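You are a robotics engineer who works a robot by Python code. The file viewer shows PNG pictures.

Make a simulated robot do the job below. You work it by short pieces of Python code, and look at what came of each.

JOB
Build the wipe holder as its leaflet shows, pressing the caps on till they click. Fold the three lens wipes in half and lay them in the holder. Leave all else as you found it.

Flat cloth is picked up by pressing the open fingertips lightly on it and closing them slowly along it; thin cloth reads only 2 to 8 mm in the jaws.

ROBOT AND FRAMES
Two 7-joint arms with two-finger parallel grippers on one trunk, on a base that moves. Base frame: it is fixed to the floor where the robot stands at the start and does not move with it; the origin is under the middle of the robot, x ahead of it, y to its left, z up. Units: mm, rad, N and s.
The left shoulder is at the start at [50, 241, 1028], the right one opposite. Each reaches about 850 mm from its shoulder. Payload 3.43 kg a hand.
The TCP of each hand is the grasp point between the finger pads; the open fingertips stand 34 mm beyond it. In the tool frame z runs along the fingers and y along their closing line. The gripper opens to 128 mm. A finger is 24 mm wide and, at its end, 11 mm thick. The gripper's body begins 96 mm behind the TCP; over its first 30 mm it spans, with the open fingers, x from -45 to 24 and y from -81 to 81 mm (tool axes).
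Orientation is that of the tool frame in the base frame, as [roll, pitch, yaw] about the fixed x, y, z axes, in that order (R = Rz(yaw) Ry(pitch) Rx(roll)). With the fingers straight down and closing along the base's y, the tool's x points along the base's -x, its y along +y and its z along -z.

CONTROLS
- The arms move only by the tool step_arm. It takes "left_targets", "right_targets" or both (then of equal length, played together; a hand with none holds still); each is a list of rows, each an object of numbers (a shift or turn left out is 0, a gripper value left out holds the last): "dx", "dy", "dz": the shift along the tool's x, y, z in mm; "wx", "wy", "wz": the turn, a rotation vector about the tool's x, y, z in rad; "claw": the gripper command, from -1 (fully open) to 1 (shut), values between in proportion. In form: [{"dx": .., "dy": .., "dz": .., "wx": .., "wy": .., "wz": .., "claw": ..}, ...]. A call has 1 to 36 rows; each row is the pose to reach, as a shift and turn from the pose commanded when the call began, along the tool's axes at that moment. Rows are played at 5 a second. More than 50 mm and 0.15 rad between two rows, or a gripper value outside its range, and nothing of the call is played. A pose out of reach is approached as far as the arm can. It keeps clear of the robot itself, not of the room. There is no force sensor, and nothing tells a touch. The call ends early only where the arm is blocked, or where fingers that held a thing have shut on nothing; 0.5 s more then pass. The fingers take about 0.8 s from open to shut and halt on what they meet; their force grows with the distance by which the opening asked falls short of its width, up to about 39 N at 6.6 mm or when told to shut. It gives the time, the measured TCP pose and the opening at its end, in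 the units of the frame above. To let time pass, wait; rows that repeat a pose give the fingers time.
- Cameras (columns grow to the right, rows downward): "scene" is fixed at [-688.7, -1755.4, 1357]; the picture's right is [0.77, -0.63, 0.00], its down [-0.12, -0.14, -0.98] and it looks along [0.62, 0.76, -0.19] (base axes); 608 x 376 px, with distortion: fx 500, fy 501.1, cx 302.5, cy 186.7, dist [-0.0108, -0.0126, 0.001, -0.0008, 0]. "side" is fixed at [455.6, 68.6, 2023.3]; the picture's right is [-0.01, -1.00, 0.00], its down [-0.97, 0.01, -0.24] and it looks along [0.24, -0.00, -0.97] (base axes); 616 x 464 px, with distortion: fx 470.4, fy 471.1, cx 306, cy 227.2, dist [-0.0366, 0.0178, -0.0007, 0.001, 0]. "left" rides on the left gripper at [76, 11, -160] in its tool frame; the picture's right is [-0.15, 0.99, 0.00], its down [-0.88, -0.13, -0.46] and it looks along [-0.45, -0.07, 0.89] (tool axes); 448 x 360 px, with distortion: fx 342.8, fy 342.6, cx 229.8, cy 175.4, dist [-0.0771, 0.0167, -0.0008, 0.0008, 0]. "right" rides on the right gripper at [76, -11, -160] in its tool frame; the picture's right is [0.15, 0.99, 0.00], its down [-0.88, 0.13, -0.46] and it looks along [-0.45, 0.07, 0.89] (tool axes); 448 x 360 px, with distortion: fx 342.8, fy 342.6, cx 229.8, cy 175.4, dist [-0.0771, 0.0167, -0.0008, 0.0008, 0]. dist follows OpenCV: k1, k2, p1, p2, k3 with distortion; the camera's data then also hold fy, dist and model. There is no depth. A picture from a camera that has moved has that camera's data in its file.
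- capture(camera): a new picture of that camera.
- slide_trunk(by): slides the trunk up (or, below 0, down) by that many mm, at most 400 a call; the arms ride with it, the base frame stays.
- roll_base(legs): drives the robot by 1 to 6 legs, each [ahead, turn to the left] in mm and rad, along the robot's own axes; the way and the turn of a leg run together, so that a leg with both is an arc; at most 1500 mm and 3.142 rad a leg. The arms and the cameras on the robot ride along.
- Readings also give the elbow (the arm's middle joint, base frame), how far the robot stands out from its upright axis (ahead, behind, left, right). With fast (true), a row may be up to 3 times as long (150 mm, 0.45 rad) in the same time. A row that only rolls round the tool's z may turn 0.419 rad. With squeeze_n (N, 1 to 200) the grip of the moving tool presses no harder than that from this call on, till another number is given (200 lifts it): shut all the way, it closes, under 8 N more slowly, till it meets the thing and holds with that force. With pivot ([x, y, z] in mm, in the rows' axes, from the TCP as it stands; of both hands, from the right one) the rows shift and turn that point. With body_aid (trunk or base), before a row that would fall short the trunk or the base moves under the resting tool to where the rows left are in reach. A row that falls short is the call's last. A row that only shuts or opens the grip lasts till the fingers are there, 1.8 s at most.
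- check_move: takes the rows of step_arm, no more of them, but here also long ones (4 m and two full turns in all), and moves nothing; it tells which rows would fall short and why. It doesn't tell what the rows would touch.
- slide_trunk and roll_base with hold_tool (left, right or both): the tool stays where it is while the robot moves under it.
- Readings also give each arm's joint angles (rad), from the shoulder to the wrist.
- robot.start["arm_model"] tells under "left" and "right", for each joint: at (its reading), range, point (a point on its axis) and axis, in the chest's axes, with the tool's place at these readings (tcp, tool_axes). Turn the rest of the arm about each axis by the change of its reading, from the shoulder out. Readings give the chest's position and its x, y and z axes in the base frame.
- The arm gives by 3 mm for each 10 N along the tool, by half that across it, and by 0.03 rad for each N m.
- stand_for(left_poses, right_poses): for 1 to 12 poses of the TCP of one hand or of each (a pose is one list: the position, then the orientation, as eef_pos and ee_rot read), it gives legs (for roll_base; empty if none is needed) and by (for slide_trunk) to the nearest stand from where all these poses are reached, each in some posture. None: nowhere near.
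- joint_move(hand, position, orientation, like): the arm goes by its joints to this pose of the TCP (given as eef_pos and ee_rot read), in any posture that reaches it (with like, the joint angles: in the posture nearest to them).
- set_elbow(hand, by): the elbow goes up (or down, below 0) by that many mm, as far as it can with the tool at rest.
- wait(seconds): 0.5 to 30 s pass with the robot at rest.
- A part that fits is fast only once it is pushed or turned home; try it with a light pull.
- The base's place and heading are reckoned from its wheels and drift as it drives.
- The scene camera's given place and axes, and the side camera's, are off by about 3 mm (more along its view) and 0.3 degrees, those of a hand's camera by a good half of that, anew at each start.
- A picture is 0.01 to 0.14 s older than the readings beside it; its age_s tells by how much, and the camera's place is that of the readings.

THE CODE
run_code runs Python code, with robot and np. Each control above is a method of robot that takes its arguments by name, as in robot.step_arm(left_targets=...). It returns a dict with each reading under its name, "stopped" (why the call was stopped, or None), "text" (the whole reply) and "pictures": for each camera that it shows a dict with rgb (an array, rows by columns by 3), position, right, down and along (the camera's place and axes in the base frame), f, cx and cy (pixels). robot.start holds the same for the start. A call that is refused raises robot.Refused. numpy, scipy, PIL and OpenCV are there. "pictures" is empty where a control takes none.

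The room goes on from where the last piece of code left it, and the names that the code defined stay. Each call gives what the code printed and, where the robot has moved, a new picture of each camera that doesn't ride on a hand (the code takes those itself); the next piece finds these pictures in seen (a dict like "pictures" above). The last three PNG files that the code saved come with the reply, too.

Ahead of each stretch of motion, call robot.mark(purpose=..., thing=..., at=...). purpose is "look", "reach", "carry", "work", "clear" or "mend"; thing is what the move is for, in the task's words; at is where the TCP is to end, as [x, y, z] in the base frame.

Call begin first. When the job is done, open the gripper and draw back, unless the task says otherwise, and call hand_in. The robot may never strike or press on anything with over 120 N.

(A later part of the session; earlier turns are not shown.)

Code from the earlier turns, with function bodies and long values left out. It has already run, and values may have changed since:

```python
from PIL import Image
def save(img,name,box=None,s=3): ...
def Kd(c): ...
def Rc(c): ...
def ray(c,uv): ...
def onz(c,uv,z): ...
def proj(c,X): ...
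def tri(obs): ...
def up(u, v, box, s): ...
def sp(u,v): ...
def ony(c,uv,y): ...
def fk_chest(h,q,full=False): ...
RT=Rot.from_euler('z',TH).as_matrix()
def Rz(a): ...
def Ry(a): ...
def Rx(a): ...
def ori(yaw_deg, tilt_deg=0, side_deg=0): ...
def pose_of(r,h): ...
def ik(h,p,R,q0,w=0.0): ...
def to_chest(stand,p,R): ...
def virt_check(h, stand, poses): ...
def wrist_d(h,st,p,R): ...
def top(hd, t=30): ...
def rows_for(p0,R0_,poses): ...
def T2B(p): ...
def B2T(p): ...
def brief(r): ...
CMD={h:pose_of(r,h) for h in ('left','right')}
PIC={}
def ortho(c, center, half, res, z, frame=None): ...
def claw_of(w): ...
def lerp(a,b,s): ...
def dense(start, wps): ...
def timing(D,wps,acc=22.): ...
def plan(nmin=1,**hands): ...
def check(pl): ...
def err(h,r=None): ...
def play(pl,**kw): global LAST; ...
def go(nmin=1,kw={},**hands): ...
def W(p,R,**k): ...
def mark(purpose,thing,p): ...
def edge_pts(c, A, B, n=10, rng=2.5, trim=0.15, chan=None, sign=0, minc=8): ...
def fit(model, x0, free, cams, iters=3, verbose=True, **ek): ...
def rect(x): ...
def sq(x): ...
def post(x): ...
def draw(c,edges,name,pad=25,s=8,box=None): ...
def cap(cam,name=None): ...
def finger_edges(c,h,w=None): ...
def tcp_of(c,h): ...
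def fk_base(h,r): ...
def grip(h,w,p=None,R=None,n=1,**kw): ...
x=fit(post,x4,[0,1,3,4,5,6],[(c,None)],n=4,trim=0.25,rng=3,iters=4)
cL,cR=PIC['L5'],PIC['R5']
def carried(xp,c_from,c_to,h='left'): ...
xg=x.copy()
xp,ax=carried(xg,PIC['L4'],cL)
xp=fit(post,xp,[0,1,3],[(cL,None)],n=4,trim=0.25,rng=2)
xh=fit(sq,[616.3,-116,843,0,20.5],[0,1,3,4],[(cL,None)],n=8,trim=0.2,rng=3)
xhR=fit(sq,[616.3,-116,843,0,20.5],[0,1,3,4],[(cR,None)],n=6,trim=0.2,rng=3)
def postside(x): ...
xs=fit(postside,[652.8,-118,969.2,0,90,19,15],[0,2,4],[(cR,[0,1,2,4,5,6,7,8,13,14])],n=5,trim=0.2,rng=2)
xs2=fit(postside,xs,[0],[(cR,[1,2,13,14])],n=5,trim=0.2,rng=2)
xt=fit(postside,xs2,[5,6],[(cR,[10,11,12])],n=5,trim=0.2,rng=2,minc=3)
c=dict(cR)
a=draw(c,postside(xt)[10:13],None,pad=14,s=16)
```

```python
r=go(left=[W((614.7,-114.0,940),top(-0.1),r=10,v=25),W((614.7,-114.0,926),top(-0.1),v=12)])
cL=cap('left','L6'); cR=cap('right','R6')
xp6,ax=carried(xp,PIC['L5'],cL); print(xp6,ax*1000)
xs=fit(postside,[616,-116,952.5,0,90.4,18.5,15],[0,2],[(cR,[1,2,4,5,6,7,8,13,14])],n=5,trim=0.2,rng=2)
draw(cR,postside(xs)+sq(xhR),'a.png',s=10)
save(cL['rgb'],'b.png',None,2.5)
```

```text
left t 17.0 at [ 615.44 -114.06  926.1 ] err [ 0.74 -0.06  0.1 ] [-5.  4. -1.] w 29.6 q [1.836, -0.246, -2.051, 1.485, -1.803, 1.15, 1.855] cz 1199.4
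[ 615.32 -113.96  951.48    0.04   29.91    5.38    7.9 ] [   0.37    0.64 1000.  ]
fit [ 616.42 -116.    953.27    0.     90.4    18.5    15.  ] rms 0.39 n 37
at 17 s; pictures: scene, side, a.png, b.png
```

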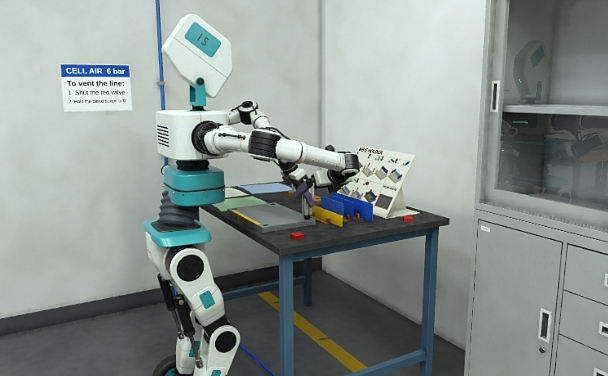

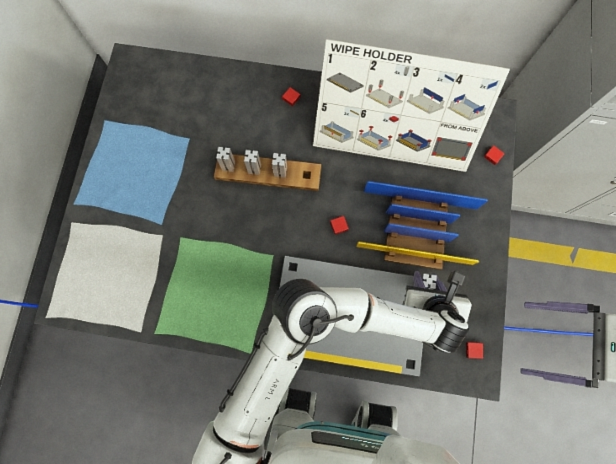

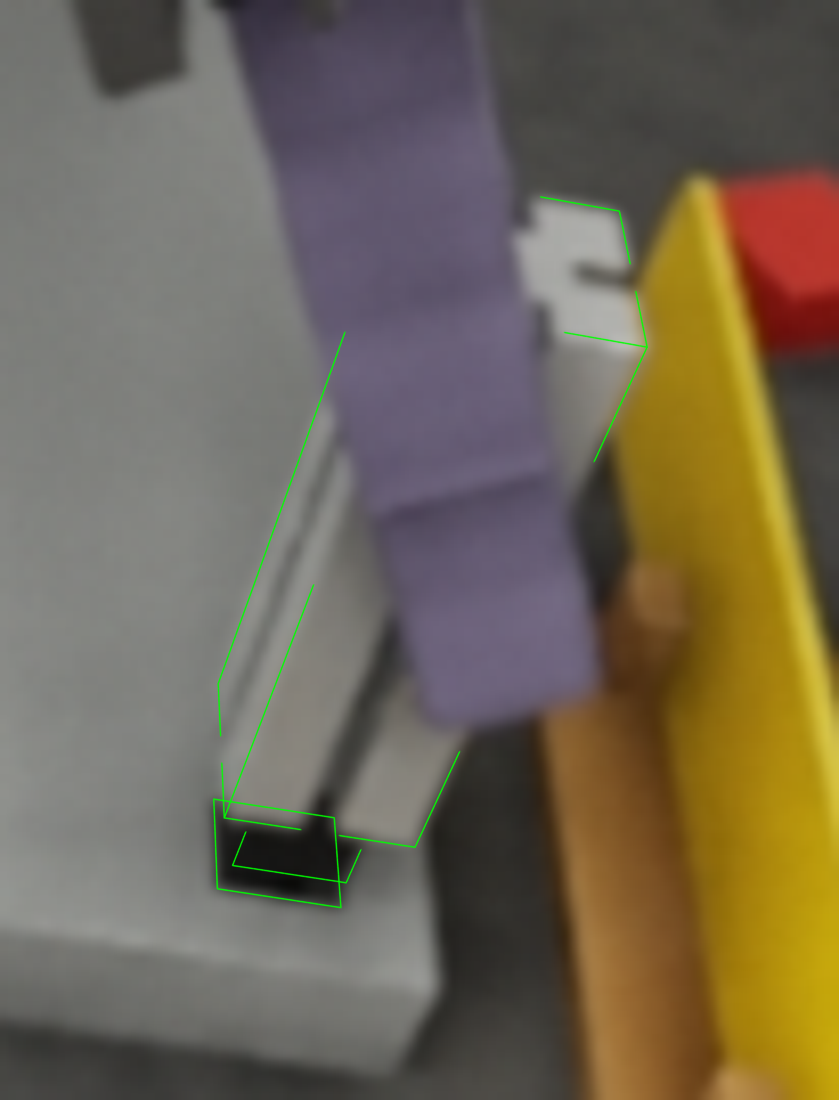

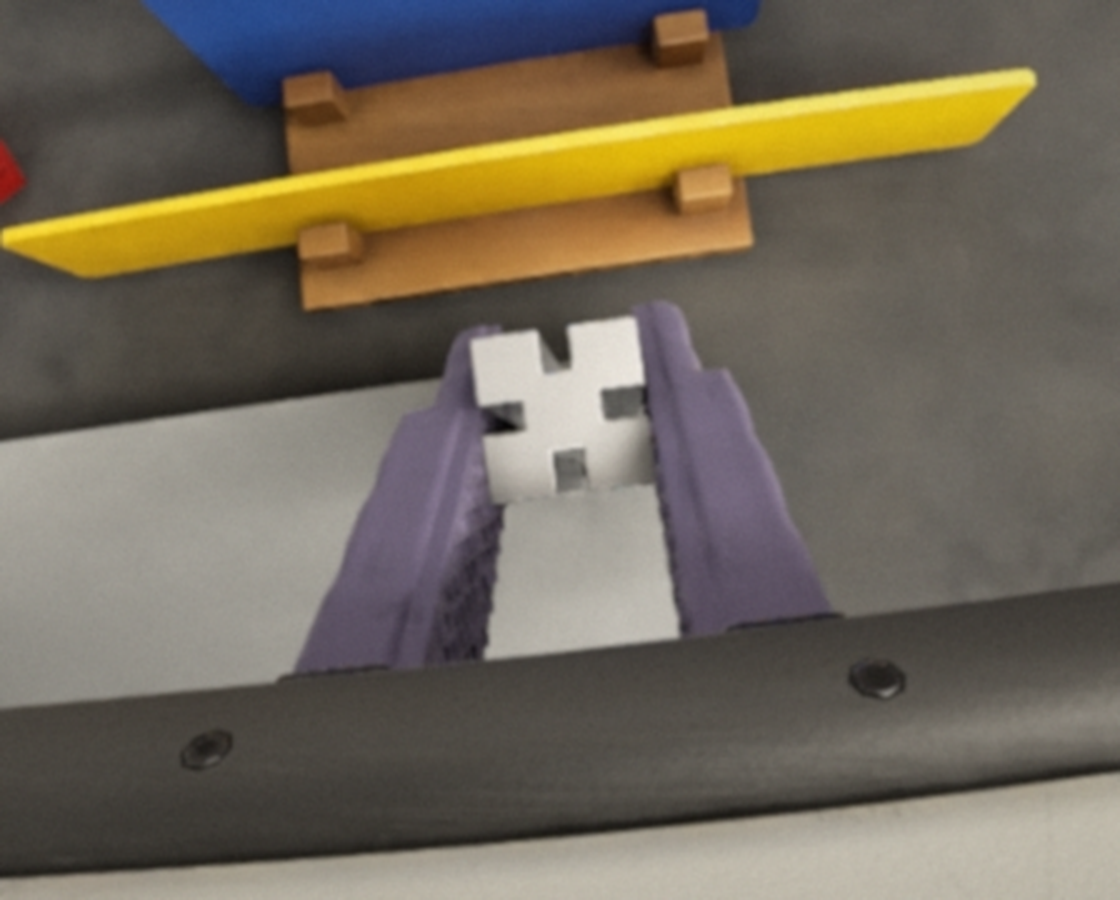

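```python
mark('work','post',(614.6,-114.2,907))
r=go(left=[W((614.5,-114.2,912),top(-0.1),v=5)])
if err('left')[0][2]<5:
    r=go(left=[W((614.5,-114.2,900),top(-0.1),v=5)])
cR=cap('right','R7'); save(cR['rgb'],'a.png',(250,10,380,130),8)
```

```text
left t 18.1 at [ 615.36 -114.78  911.9 ] err [ 0.86 -0.58 -0.1 ] [ 1. -1. -1.] w 29.6 q [1.773, -0.246, -2.04, 1.468, -1.864, 1.178, 1.859] cz 1199.7
left t 18.9 at [ 615.84 -114.6   907.1 ] err [ 1.34 -0.4   7.1 ] [ 0. -1.  1.] w 29.6 q [1.759, -0.248, -2.047, 1.457, -1.873, 1.171, 1.859] cz 1200.0
at 19 s; pictures: scene, side, a.png
```

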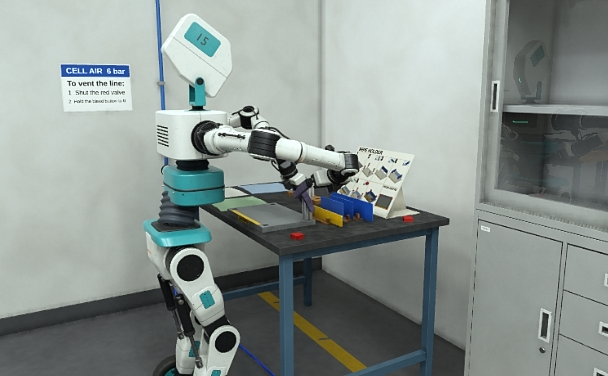

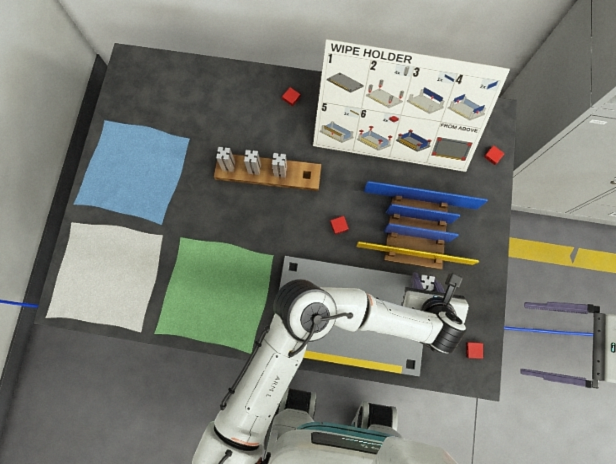

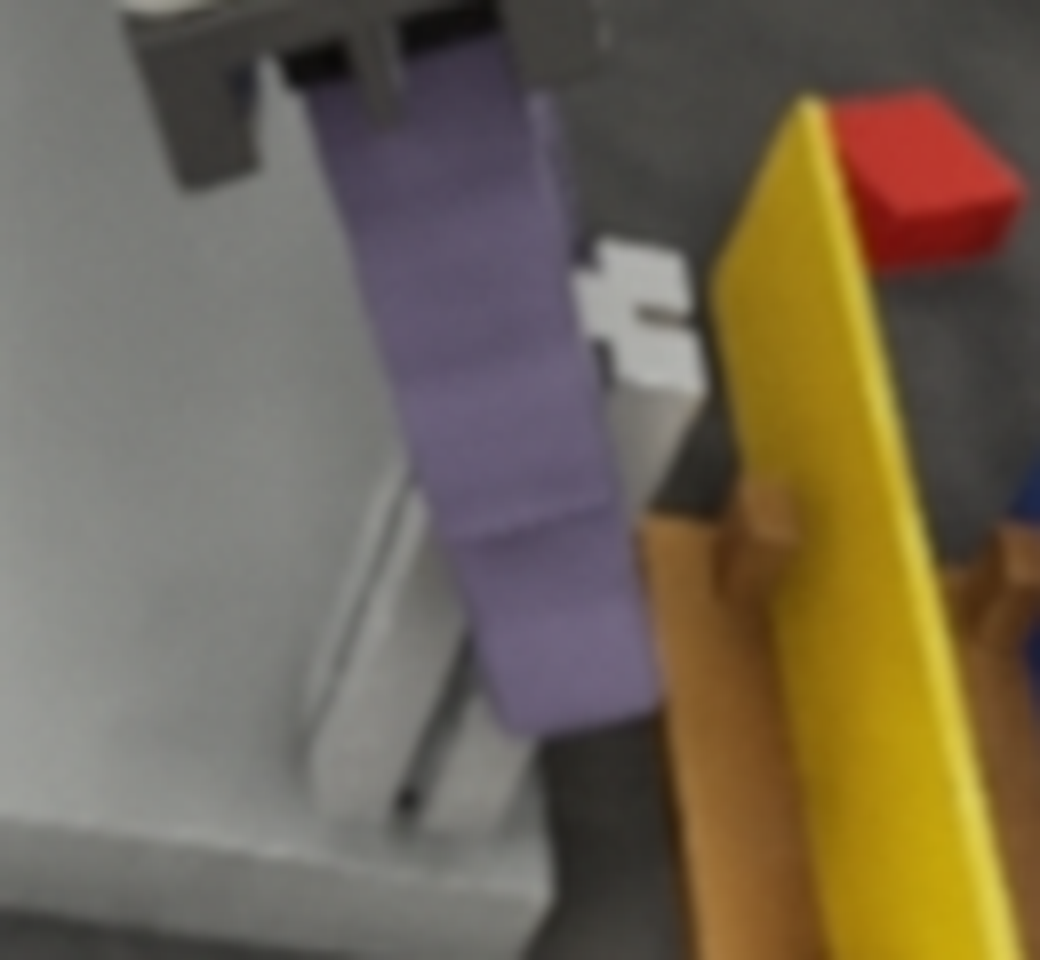

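```python
r=go(left=[W((614.7,-114.4,909.5),top(-0.1),v=6)])
cL=cap('left','L8')
xq,ax=carried(xp,PIC['L5'],cL); print(xq,ax*1000)
xq=fit(post,xq,[0,1,3],[(cL,None)],n=4,trim=0.25,rng=2)
```

```text
left t 19.8 at [ 615.77 -114.82  909.3 ] err [ 1.07 -0.42 -0.2 ] [ 3. -1. -2.] w 29.6 q [1.766, -0.246, -2.042, 1.464, -1.869, 1.178, 1.859] cz 1199.6
[ 615.5  -114.88  934.62    0.07   29.91    5.38    7.9 ] [ -4.    -6.52 999.97]
fit [ 615.56 -114.8   934.62   -0.1    29.91    5.38    7.9 ] rms 0.39 n 77
at 20 s; pictures: scene, side
```

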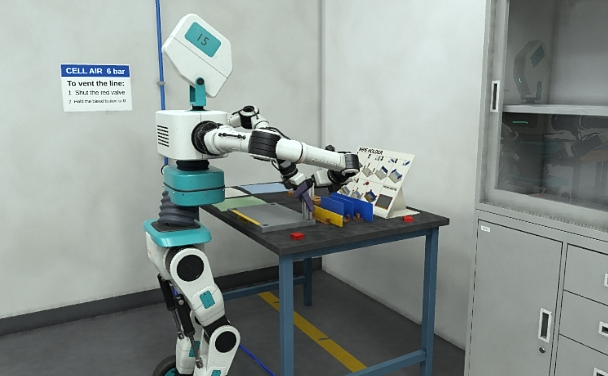

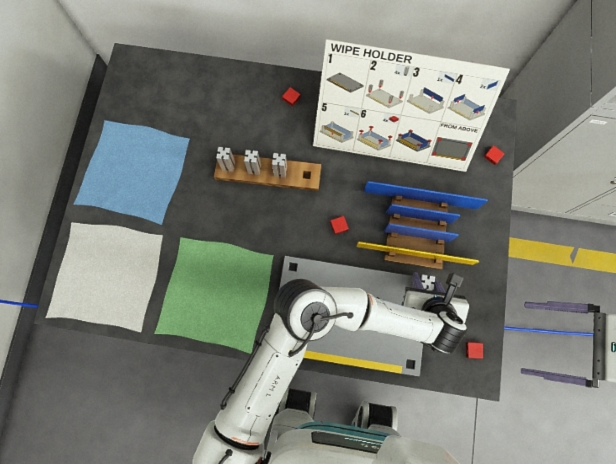

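```python
cR=cap('right','R8')
for n in ('R7','R8'):
    xs=fit(postside,[616.4,-116,934,0,90.4,18.5,15],[0,2],[(PIC[n],[6,7,8,9])],n=6,trim=0.2,rng=3)
    xs=fit(postside,xs,[4],[(PIC[n],[4,5])],n=6,trim=0.2,rng=3,minc=2)
a=np.hstack([np.asarray(PIC[n]['rgb'])[30:125,275:350] for n in ('R7','R8')]); save(a,'a.png',None,9)
```

```text
fit [ 617.11 -116.    933.5     0.     90.4    18.5    15.  ] rms 0.35 n 24
fit [ 617.11 -116.    933.5     0.     88.62   18.5    15.  ] rms 0.77 n 12
fit [ 617.44 -116.    935.19    0.     90.4    18.5    15.  ] rms 0.33 n 24
fit [ 617.44 -116.    935.19    0.     88.76   18.5    15.  ] rms 0.07 n 12
at 20 s; pictures: a.png
```

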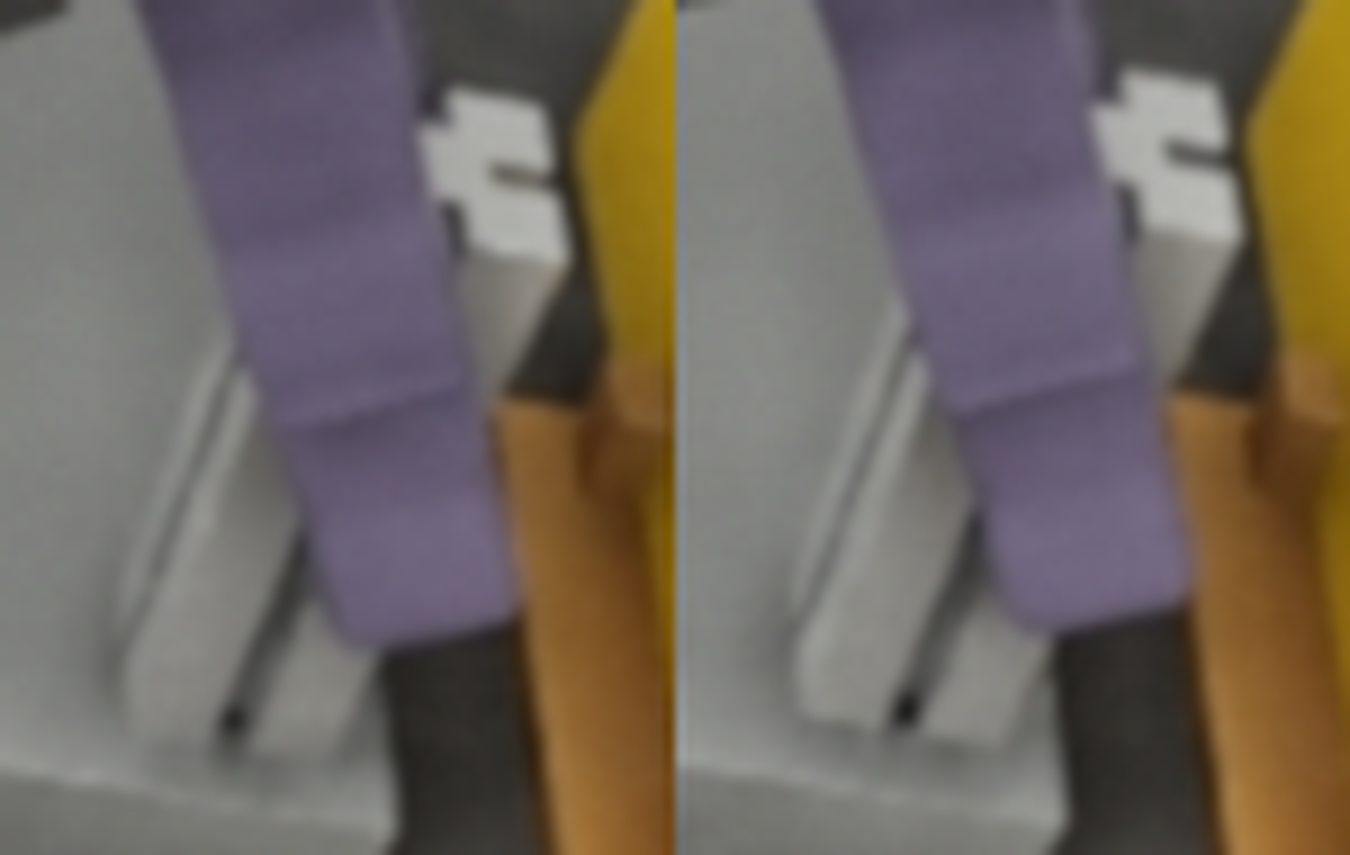

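```python
mark('work','post',(614.3,-114.1,907))
r=go(left=[W((614.3,-114.1,925),top(-0.1),v=10)])
r=go(left=[W((614.3,-114.1,910),top(-0.1),v=7),W((613.6,-114.1,894),top(-0.1),v=5)])
cR=cap('right','R9'); cL=cap('left','L9')
r=go(left=[W((614.3,-114.1,909.2),top(-0.1),v=6)])
cR=cap('right','R10'); cL=cap('left','L10')
for n in ('R9','R10'):
    xs=fit(postside,[616.4,-116,934,0,90.4,18.5,15],[0,2],[(PIC[n],[6,7,8,9])],n=6,trim=0.2,rng=3)
for n in ('L9','L10'):
    xq,ax=carried(xp,PIC['L5'],PIC[n]); print(xq,ax*1000)
    xq=fit(post,xq,[0,1,2,3],[(PIC[n],None)],n=4,trim=0.25,rng=2)
a=np.hstack([np.asarray(PIC[n]['rgb'])[30:125,275:350] for n in ('R9','R10')]); save(a,'a.png',None,9)
```

```text
left t 20.4 at [ 614.97 -114.85  925.3 ] err [ 0.67 -0.75  0.3 ] [ 3. -1. -2.] w 29.6 q [1.796, -0.236, -2.014, 1.48, -1.847, 1.197, 1.843] cz 1199.7
left t 22.1 at [ 615.44 -114.67  907.1 ] err [ 1.84 -0.57 13.1 ] [-0. -3.  0.] w 29.6 q [1.733, -0.237, -2.023, 1.457, -1.902, 1.199, 1.85] cz 1199.8
left t 23.0 at [ 615.15 -114.72  908.8 ] err [ 0.85 -0.62 -0.4 ] [ 3. -1. -2.] w 29.6 q [1.742, -0.234, -2.018, 1.466, -1.897, 1.204, 1.85] cz 1199.3
fit [ 616.55 -116.    933.49    0.     90.4    18.5    15.  ] rms 0.28 n 24
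fit [ 616.67 -116.    935.11    0.     90.4    18.5    15.  ] rms 0.27 n 24
[ 615.01 -114.64  932.32    0.13   29.91    5.38    7.9 ] [ -6.24  -3.54 999.97]
fit [ 615.08 -114.53  932.33   -0.02   29.91    5.38    7.9 ] rms 0.38 n 79
[ 614.83 -114.95  934.12    0.05   29.91    5.38    7.9 ] [ -3.47  -6.73 999.97]
fit [ 614.92 -114.85  934.17   -0.08   29.91    5.38    7.9 ] rms 0.36 n 77
at 23 s; pictures: scene, side, a.png
```

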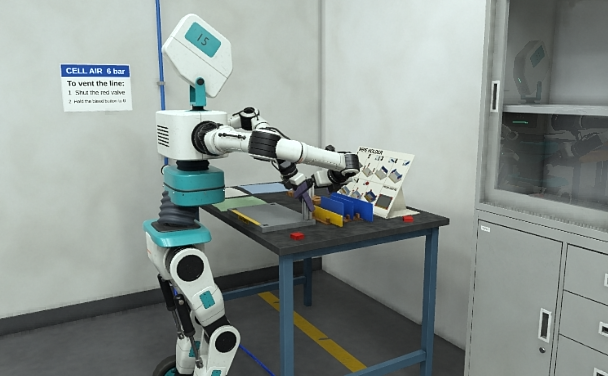

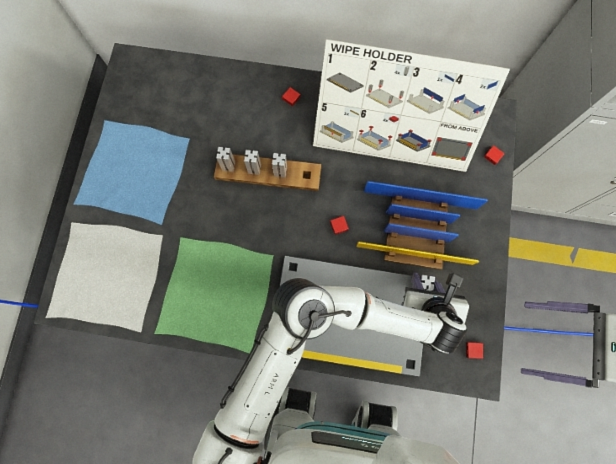

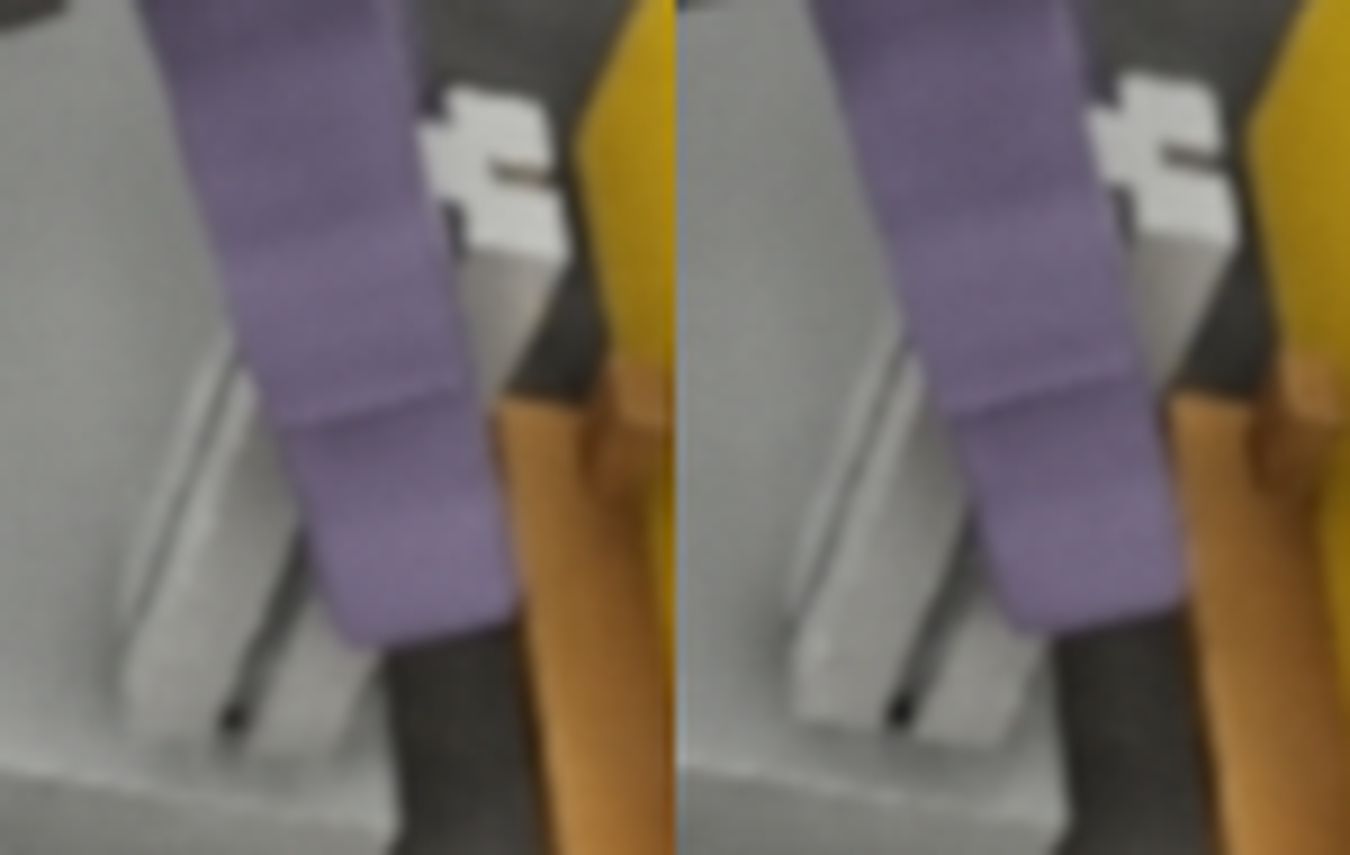

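```python
x3=fit(post,[861,279.3,930,2.2,30,5.4,8],[0,1,3],[(PIC['L3'],None)],n=4,trim=0.25,rng=3)
r=go(left=[W((614.3,-114.1,905.5),top(-0.1),v=6)])
mark('clear','post',(614.3,-114.1,980))
r=grip('left',47)
mark('reach','post',(x3[0]-0.7,x3[1],905))
r=go(left=[W((614.3,-114.1,935),top(-0.1),v=25),W((614.3,-114.1,995),top(-0.1),r=25),W((x3[0]-0.7,x3[1],995),top(x3[3]),r=25),W((x3[0]-0.7,x3[1],905),top(x3[3]),v=28)])
c=cap('left','L11'); x=fit(post,x3,[0,1,3],[(c,None)],n=4,trim=0.25,rng=3,iters=4)
draw(c,post(x)+finger_edges(c,'left'),'a.png')
cR=cap('right','R11'); save(cR['rgb'],'b.png',(120,0,380,160),5)
```

```text
fit [861.   278.69 930.     2.16  30.     5.4    8.  ] rms 0.3 n 80
left t 23.4 at [ 615.56 -114.75  907.1 ] err [ 1.26 -0.65  1.6 ] [ 1. -1. -1.] w 29.6 q [1.737, -0.236, -2.021, 1.463, -1.902, 1.203, 1.852] cz 1199.6
left t 24.1 at [ 614.65 -114.19  905.1 ] err [ 0.35 -0.09 -0.4 ] [ 1. -1. -1.] w 46.6 q [1.735, -0.236, -2.025, 1.466, -1.906, 1.201, 1.859] cz 1199.5
left t 27.9 at [861.66 278.29 904.8 ] err [ 1.36 -0.4  -0.2 ] [ 0. -0. -1.] w 46.6 q [1.614, 0.513, -2.018, 1.012, -1.641, 0.796, 0.682] cz 1199.1
fit [861.49 279.19 930.     1.97  30.     5.4    8.  ] rms 0.34 n 80
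at 28 s; pictures: scene, side, a.png, b.png
```

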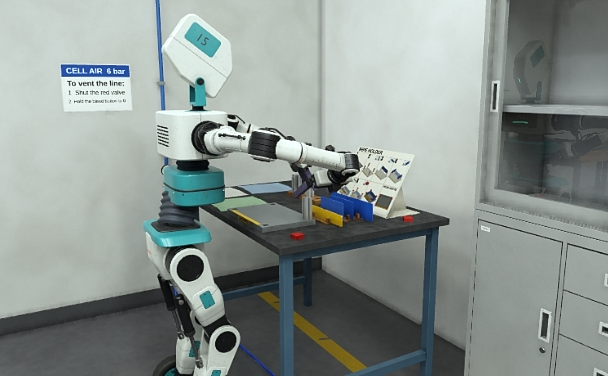

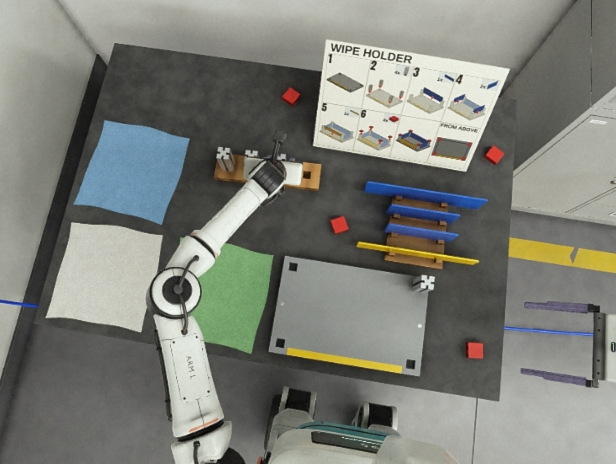

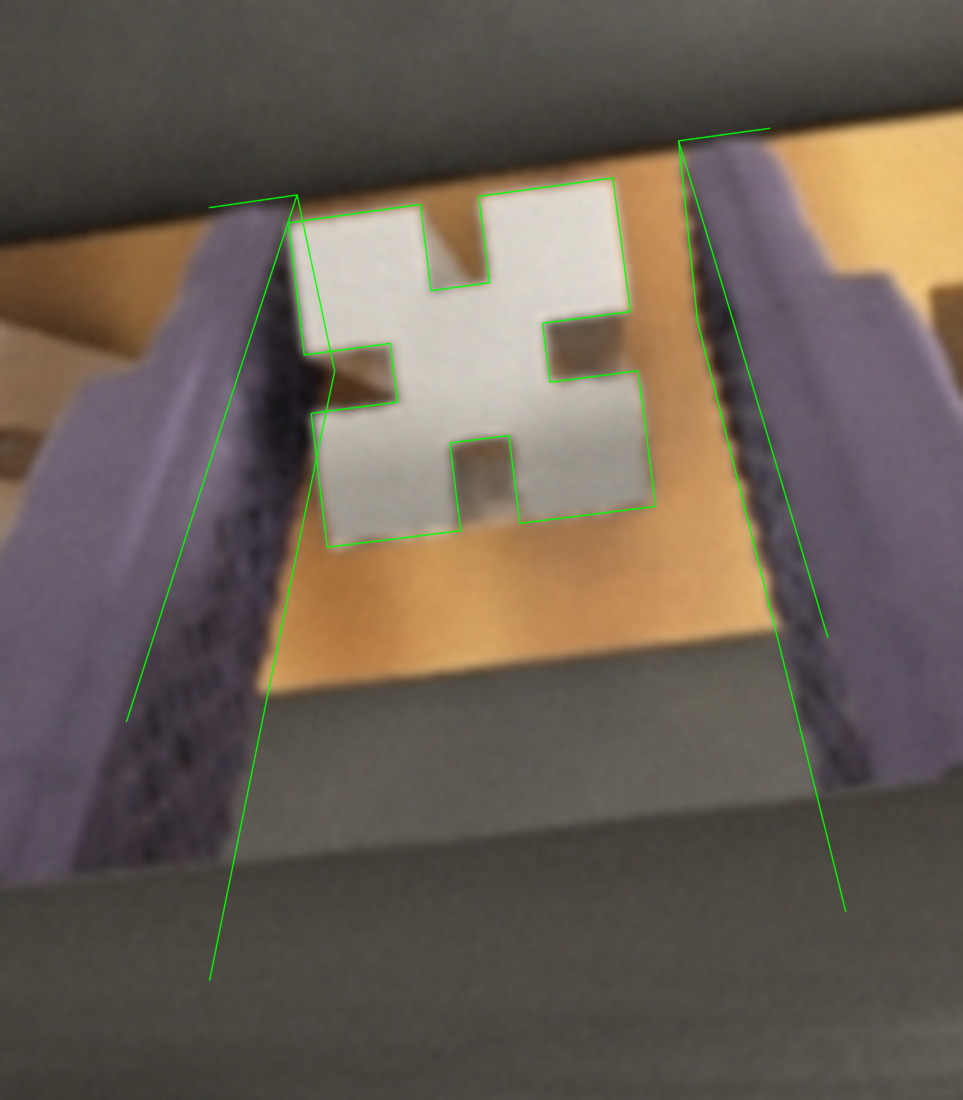

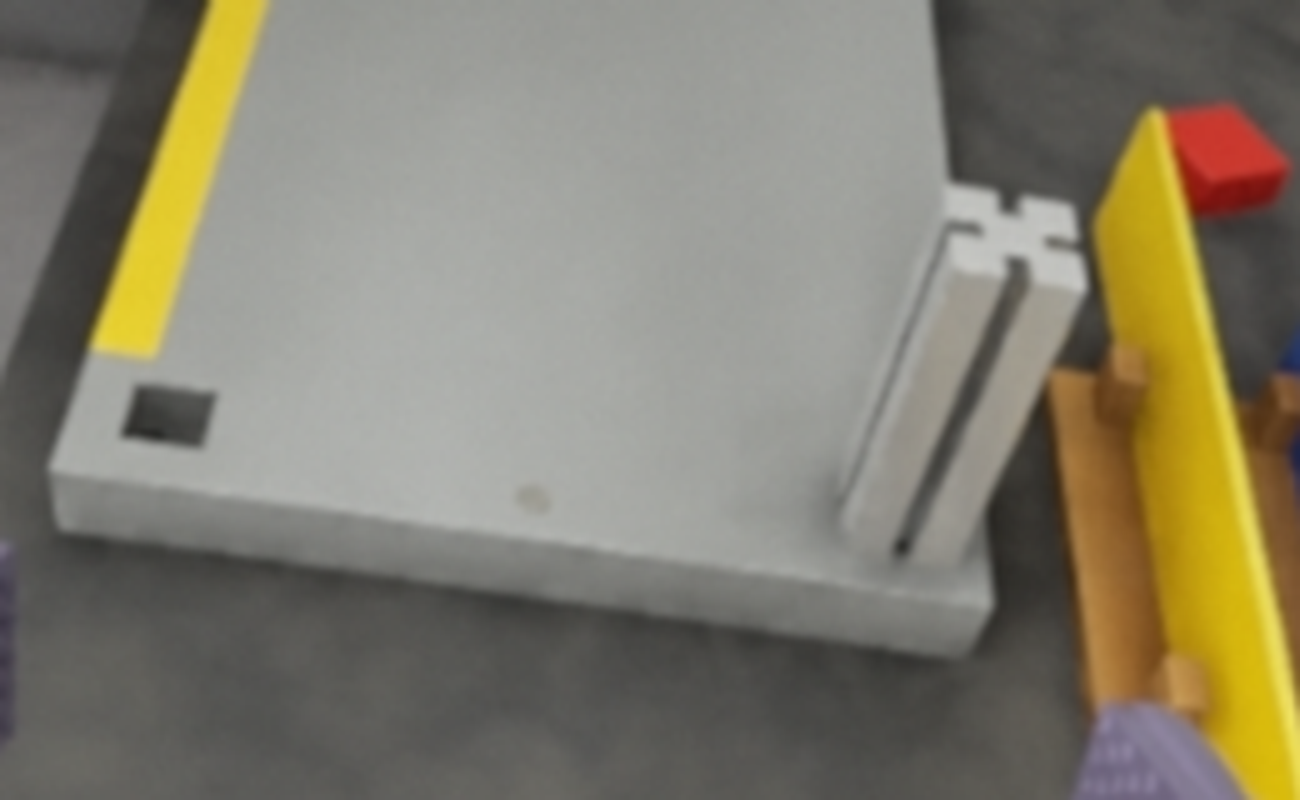

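```python
def close_post(x,c,name):
    p,R=c['left_pose']; pc=B2T(CMD['left'][0]); pc[1]+=x[1]-B2T(p)[1]-0.1
    grip('left',0,p=pc,n=4); c=cap('left',name)
    xg=fit(post,x,[0,1,3],[(c,None)],n=4,trim=0.25,rng=3,iters=4)
    return xg,c,pc
xg,cg,pc=close_post(x,c,'L12')
Rg=RT.T@CMD['left'][1]
mark('carry','post',(425.3,-114.8,907))
r=go(left=[W(pc+[0,0,27],Rg,v=15),W(pc+[0,0,65],Rg,r=30,v=35),W((620,160,965),top(-45),r=100),W((425,-56,935),top(-90.1))])
cL=cap('left','L13'); cR=cap('right','R13')
def look_post(xg,cg,cL,hole):
    xp,ax=carried(xg,cg,cL); print('pred',xp[:4],ax*1000)
    xp=fit(post,xp,[0,1,3],[(cL,None)],n=4,trim=0.25,rng=2)
    xh=fit(sq,[*hole,842.3,0,20.5],[0,1,3,4],[(cL,None)],n=8,trim=0.2,rng=4,iters=4)
    draw(cL,post(xp)+sq(xh),'a.png')
    return xp,xh,ax
xp,xh,ax=look_post(xg,cg,cL,(425.3,-114.8))
save(cR['rgb'],'b.png',(80,0,340,160),5)
```

```text
left t 29.3 at [861.04 279.51 905.1 ] err [0.75 0.02 0.1 ] [ 0. -0. -1.] w 29.6 q [1.616, 0.518, -2.018, 1.016, -1.642, 0.796, 0.681] cz 1199.1
fit [861.78 279.59 930.     2.52  30.     5.4    8.  ] rms 0.59 n 80
left t 33.1 at [425.59 -56.52 935.  ] err [ 0.59 -0.52  0.  ] [ 4.  1. -1.] w 29.6 q [1.737, 0.349, -1.939, 2.236, -1.864, 0.745, 0.442] cz 1199.1
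pred [426.36 -57.56 959.83 -89.71] [  2.2   -3.28 999.99]
fit [426.46 -57.57 959.83 -89.96  30.     5.4    8.  ] rms 0.33 n 80
fit [ 426.81 -113.99  842.3     0.14   20.68] rms 0.12 n 32
at 33 s; pictures: scene, side, a.png, b.png
```

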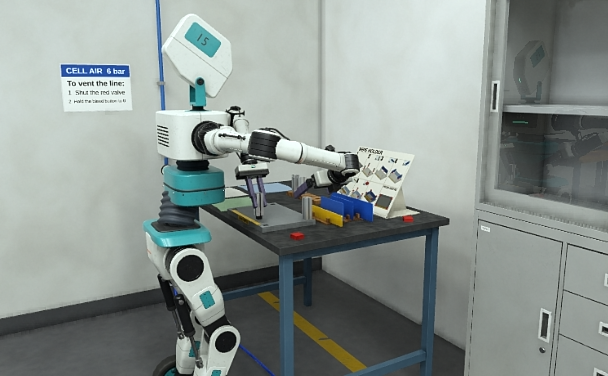

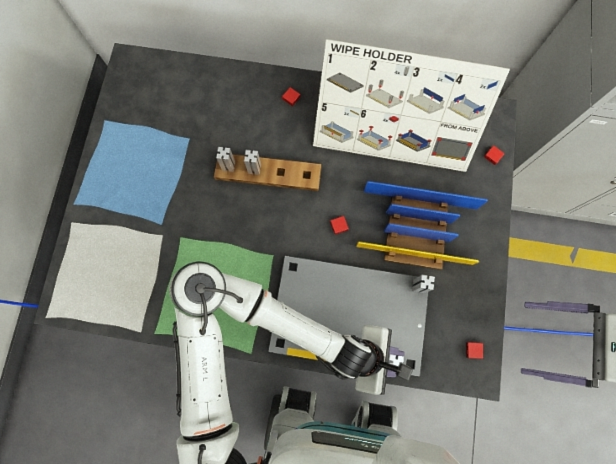

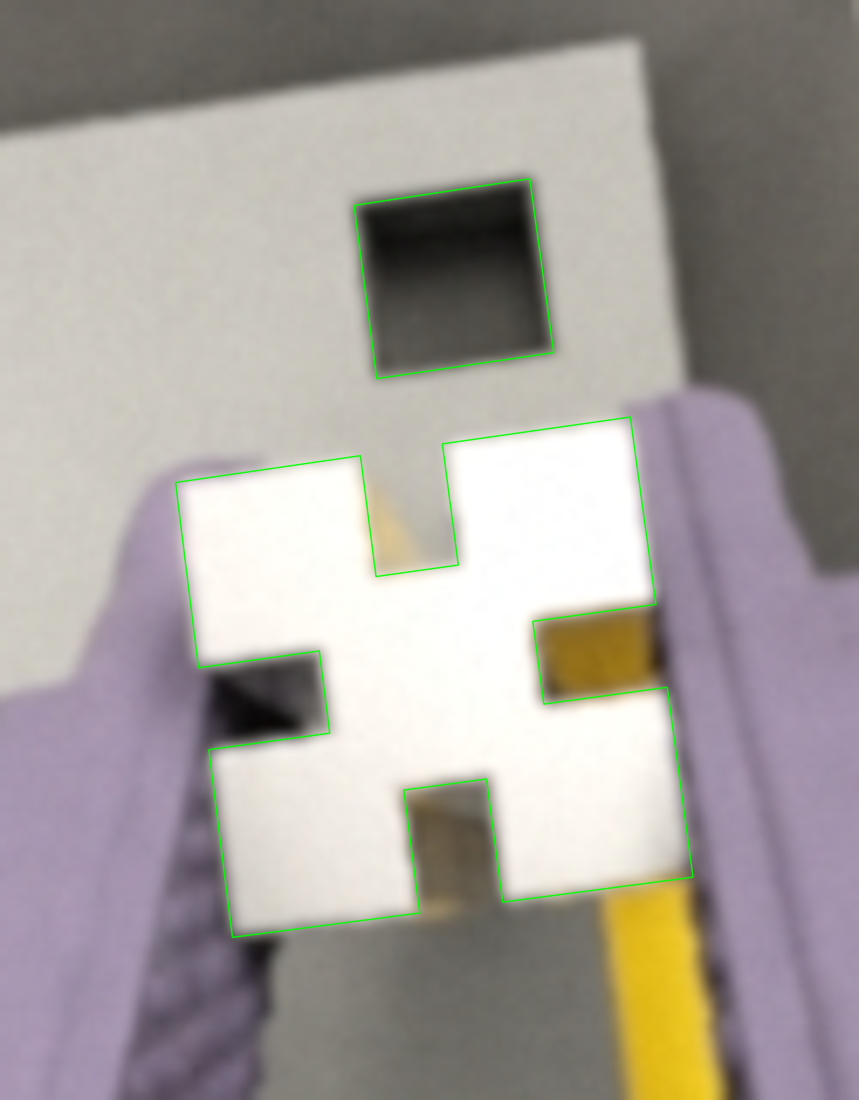

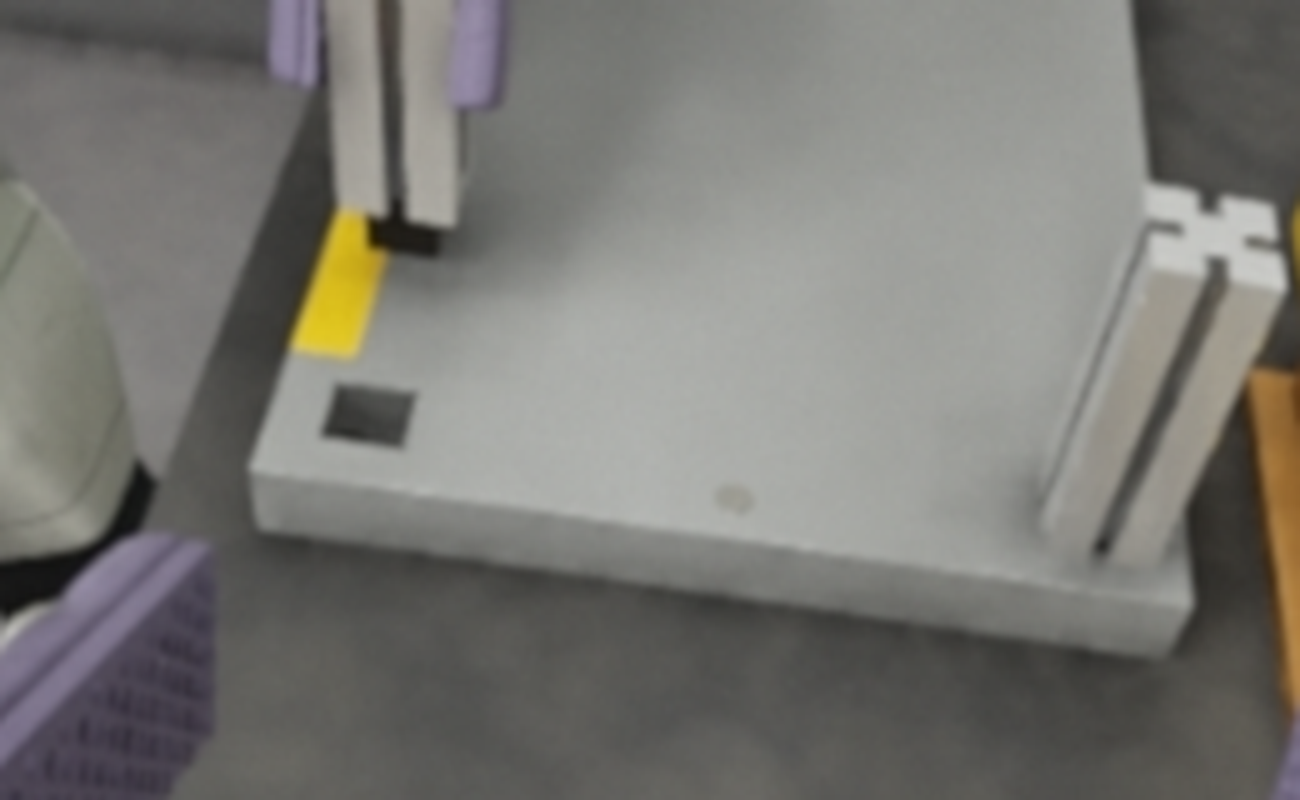

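```python
xhR=fit(sq,[426,-115,843,0,20.5],[0,1,3,4],[(cR,None)],n=6,trim=0.2,rng=3)
xs=fit(postside,[426,-58.5,961,0,90.4,18.5,15],[0,2,5,6],[(cR,[1,3,4,5,10,11,12])],n=5,trim=0.2,rng=3)
def insert_post(xp,xh,ax,extra=(0,0)):
    pc=B2T(CMD['left'][0]); Rg=RT.T@CMD['left'][1]
    d=xh[:2]-(xp[:2]-100*ax[:2])+np.array(extra); t=pc[:2]+d; zs=pc[2]-(xp[2]-932.3); print('shift',d,'seat z',zs)
    mark('carry','post',(*t,zs))
    go(left=[W((*t,zs+26),Rg,r=6,v=25),W((*t,zs+19),Rg,v=7),W((*t,zs+6),Rg,v=5)])
    if err('left')[0][2]>2.5: print('NOT IN'); return False
    mark('work','post',(*t,zs))
    go(left=[W((*t,zs-4),Rg,v=5)])
    return True
ok=insert_post(xp,xh,ax,extra=(-0.2,0))
cR=cap('right','R14'); save(cR['rgb'],'b.png',(80,0,340,160),5)
```

```text
fit [ 425.87 -115.17  843.     -0.16   20.62] rms 0.08 n 24
fit [426.28 -58.5  962.43   0.    90.4   19.    14.58] rms 0.18 n 35
shift [  0.38 -56.75] seat z 907.4716733344259
left t 34.8 at [ 425.84 -113.17  913.  ] err [ 0.46 -0.42 -0.47] [-3.  1. -0.] w 29.6 q [1.658, 0.157, -1.927, 2.075, -1.925, 0.747, 0.51] cz 1198.9
left t 35.5 at [ 426.08 -113.43  906.9 ] err [ 0.71 -0.68  3.43] [-5. -1. -1.] w 29.6 q [1.642, 0.154, -1.936, 2.066, -1.944, 0.744, 0.511] cz 1199.2
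at 36 s; pictures: scene, side, b.png
```

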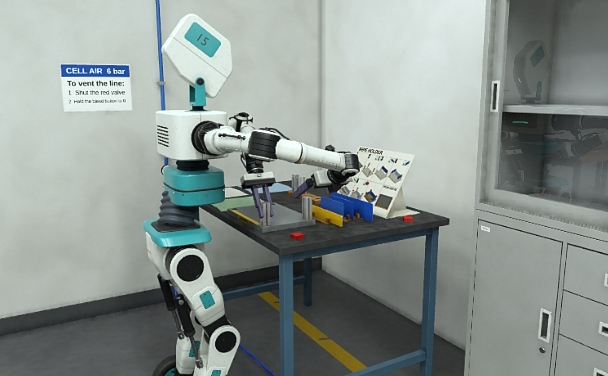

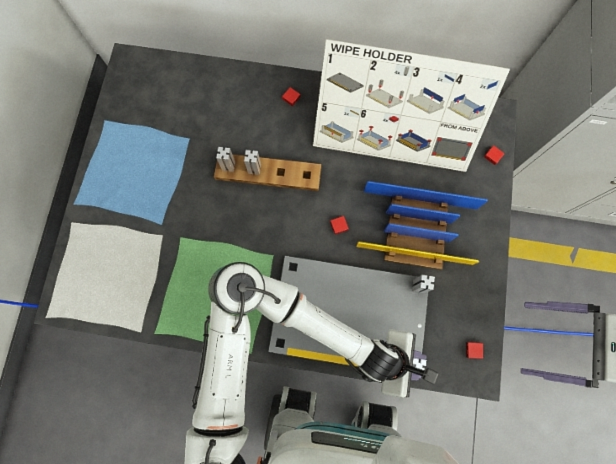

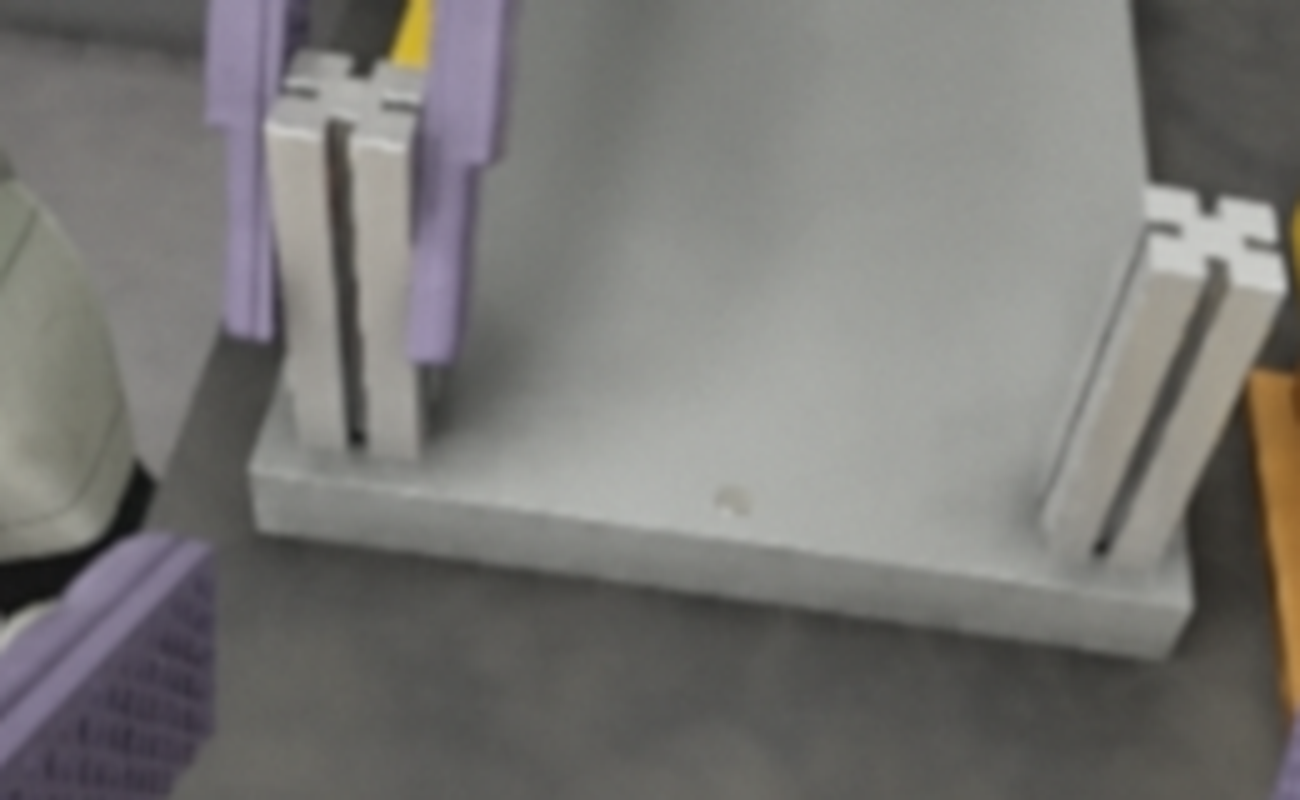

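```python
def release_to_post(xn,name,mid=None):
    pc=B2T(CMD['left'][0]); Rg=RT.T@CMD['left'][1]
    mark('clear','post',(*pc[:2],990))
    grip('left',47,p=pc+[0,0,2.5])
    mark('reach','post',(xn[0]-0.7,xn[1],905))
    wp=[W((*pc[:2],935),Rg,v=25),W((*pc[:2],995),Rg,r=25)]+([mid] if mid else [])+[W((xn[0]-0.9,xn[1]+0.3,995),top(xn[3]),r=25),W((xn[0]-0.9,xn[1]+0.3,905),top(xn[3]),v=28)]
    go(left=wp)
    c=cap('left',name); x=fit(post,xn,[0,1,3],[(c,None)],n=4,trim=0.25,rng=3,iters=4)
    return x,c
x2=fit(post,[858.6,349.3,930,2.2,30,5.4,8],[0,1,3],[(PIC['L11'],None)],n=4,trim=0.25,rng=3)
x,c=release_to_post(x2,'L15')
assert np.abs(x[:2]-B2T(c['left_pose'][0])[:2]).max()<3
xg,cg,pc=close_post(x,c,'L16')
Rg=RT.T@CMD['left'][1]
mark('carry','post',(426.5,205.7,907))
r=go(left=[W(pc+[0,0,27],Rg,v=15),W(pc+[0,0,60],Rg,r=28,v=35),W((426,263,935),top(-90.1))])
cL=cap('left','L17')
xp,xh,ax=look_post(xg,cg,cL,(426.5,205.7))
```

```text
fit [858.76 348.85 930.     2.16  30.     5.4    8.  ] rms 0.22 n 80
left t 36.3 at [ 426.12 -113.63  905.8 ] err [ 0.74 -0.88 -0.17] [-3.  0. -2.] w 46.6 q [1.641, 0.154, -1.937, 2.065, -1.946, 0.744, 0.511] cz 1198.9
left t 41.0 at [858.91 348.52 905.  ] err [ 1.04 -0.63  0.  ] [-1.  2. -2.] w 46.6 q [1.574, 0.639, -1.934, 0.974, -1.602, 0.796, 0.483] cz 1199.0
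fit [858.57 348.73 930.     2.33  30.     5.4    8.  ] rms 0.38 n 79
left t 42.3 at [858.87 348.72 904.8 ] err [ 1.01 -0.55 -0.2 ] [-1. -0. -2.] w 29.6 q [1.574, 0.639, -1.934, 0.976, -1.604, 0.794, 0.485] cz 1199.0
fit [858.71 348.62 930.     2.29  30.     5.4    8.  ] rms 0.55 n 79
left t 46.0 at [426.77 262.65 934.8 ] err [ 0.77 -0.35 -0.2 ] [ 4. -1. -1.] w 29.6 q [1.67, 1.669, -1.909, 2.365, -1.318, 1.087, -0.984] cz 1198.5
pred [427.5  262.41 960.09 -89.85] [ -2.35  -2.49 999.99]
fit [427.57 262.46 960.09 -89.92  30.     5.4    8.  ] rms 0.34 n 80
fit [426.97 206.15 842.3    0.07  20.58] rms 0.13 n 32
at 46 s; pictures: scene, side, a.png
```

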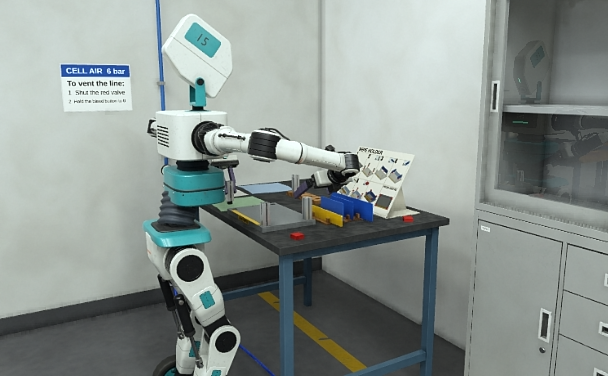

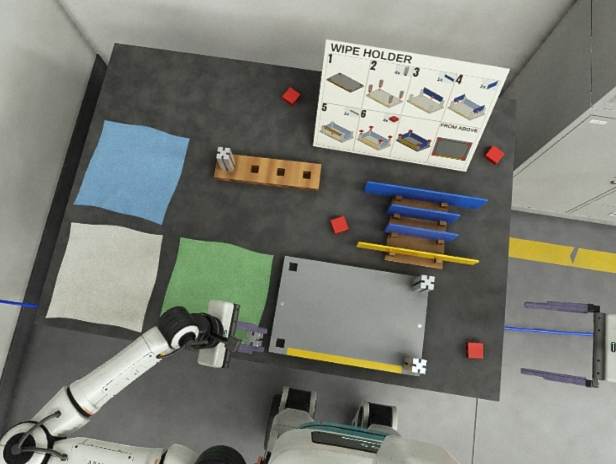

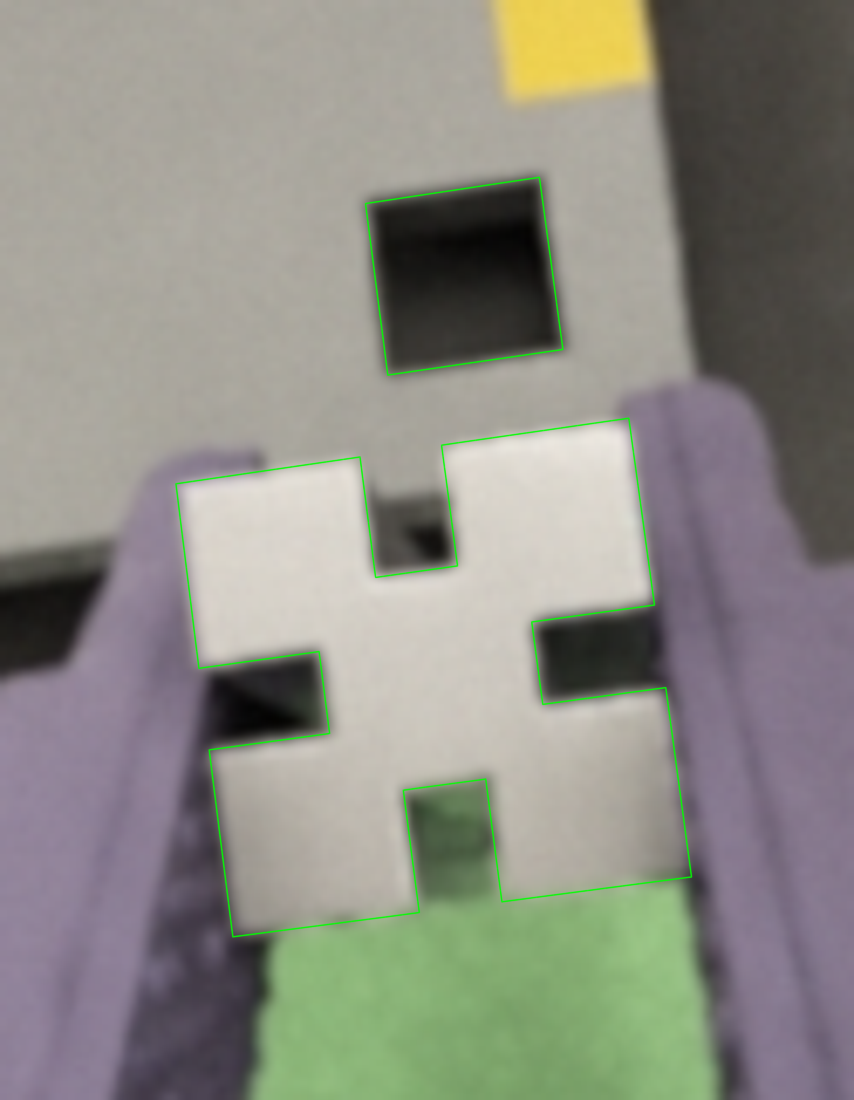

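```python
ok=insert_post(xp,xh,ax,extra=(-0.2,0))
cL=cap('left','L18'); save(cL['rgb'],'a.png',None,2)
```

```text
shift [ -1.03 -56.56] seat z 907.205895568041
left t 47.8 at [426.01 205.42 912.5 ] err [ 1.04 -1.02 -0.71] [ 4. -1.  1.] w 29.6 q [1.621, 1.468, -1.986, 2.423, -1.503, 0.908, -0.724] cz 1199.9
left t 48.4 at [426.12 205.34 907.4 ] err [ 1.16 -1.1   4.19] [ 2. -0.  0.] w 29.6 q [1.606, 1.461, -1.993, 2.412, -1.513, 0.892, -0.731] cz 1200.2
at 48 s; pictures: scene, side, a.png
```

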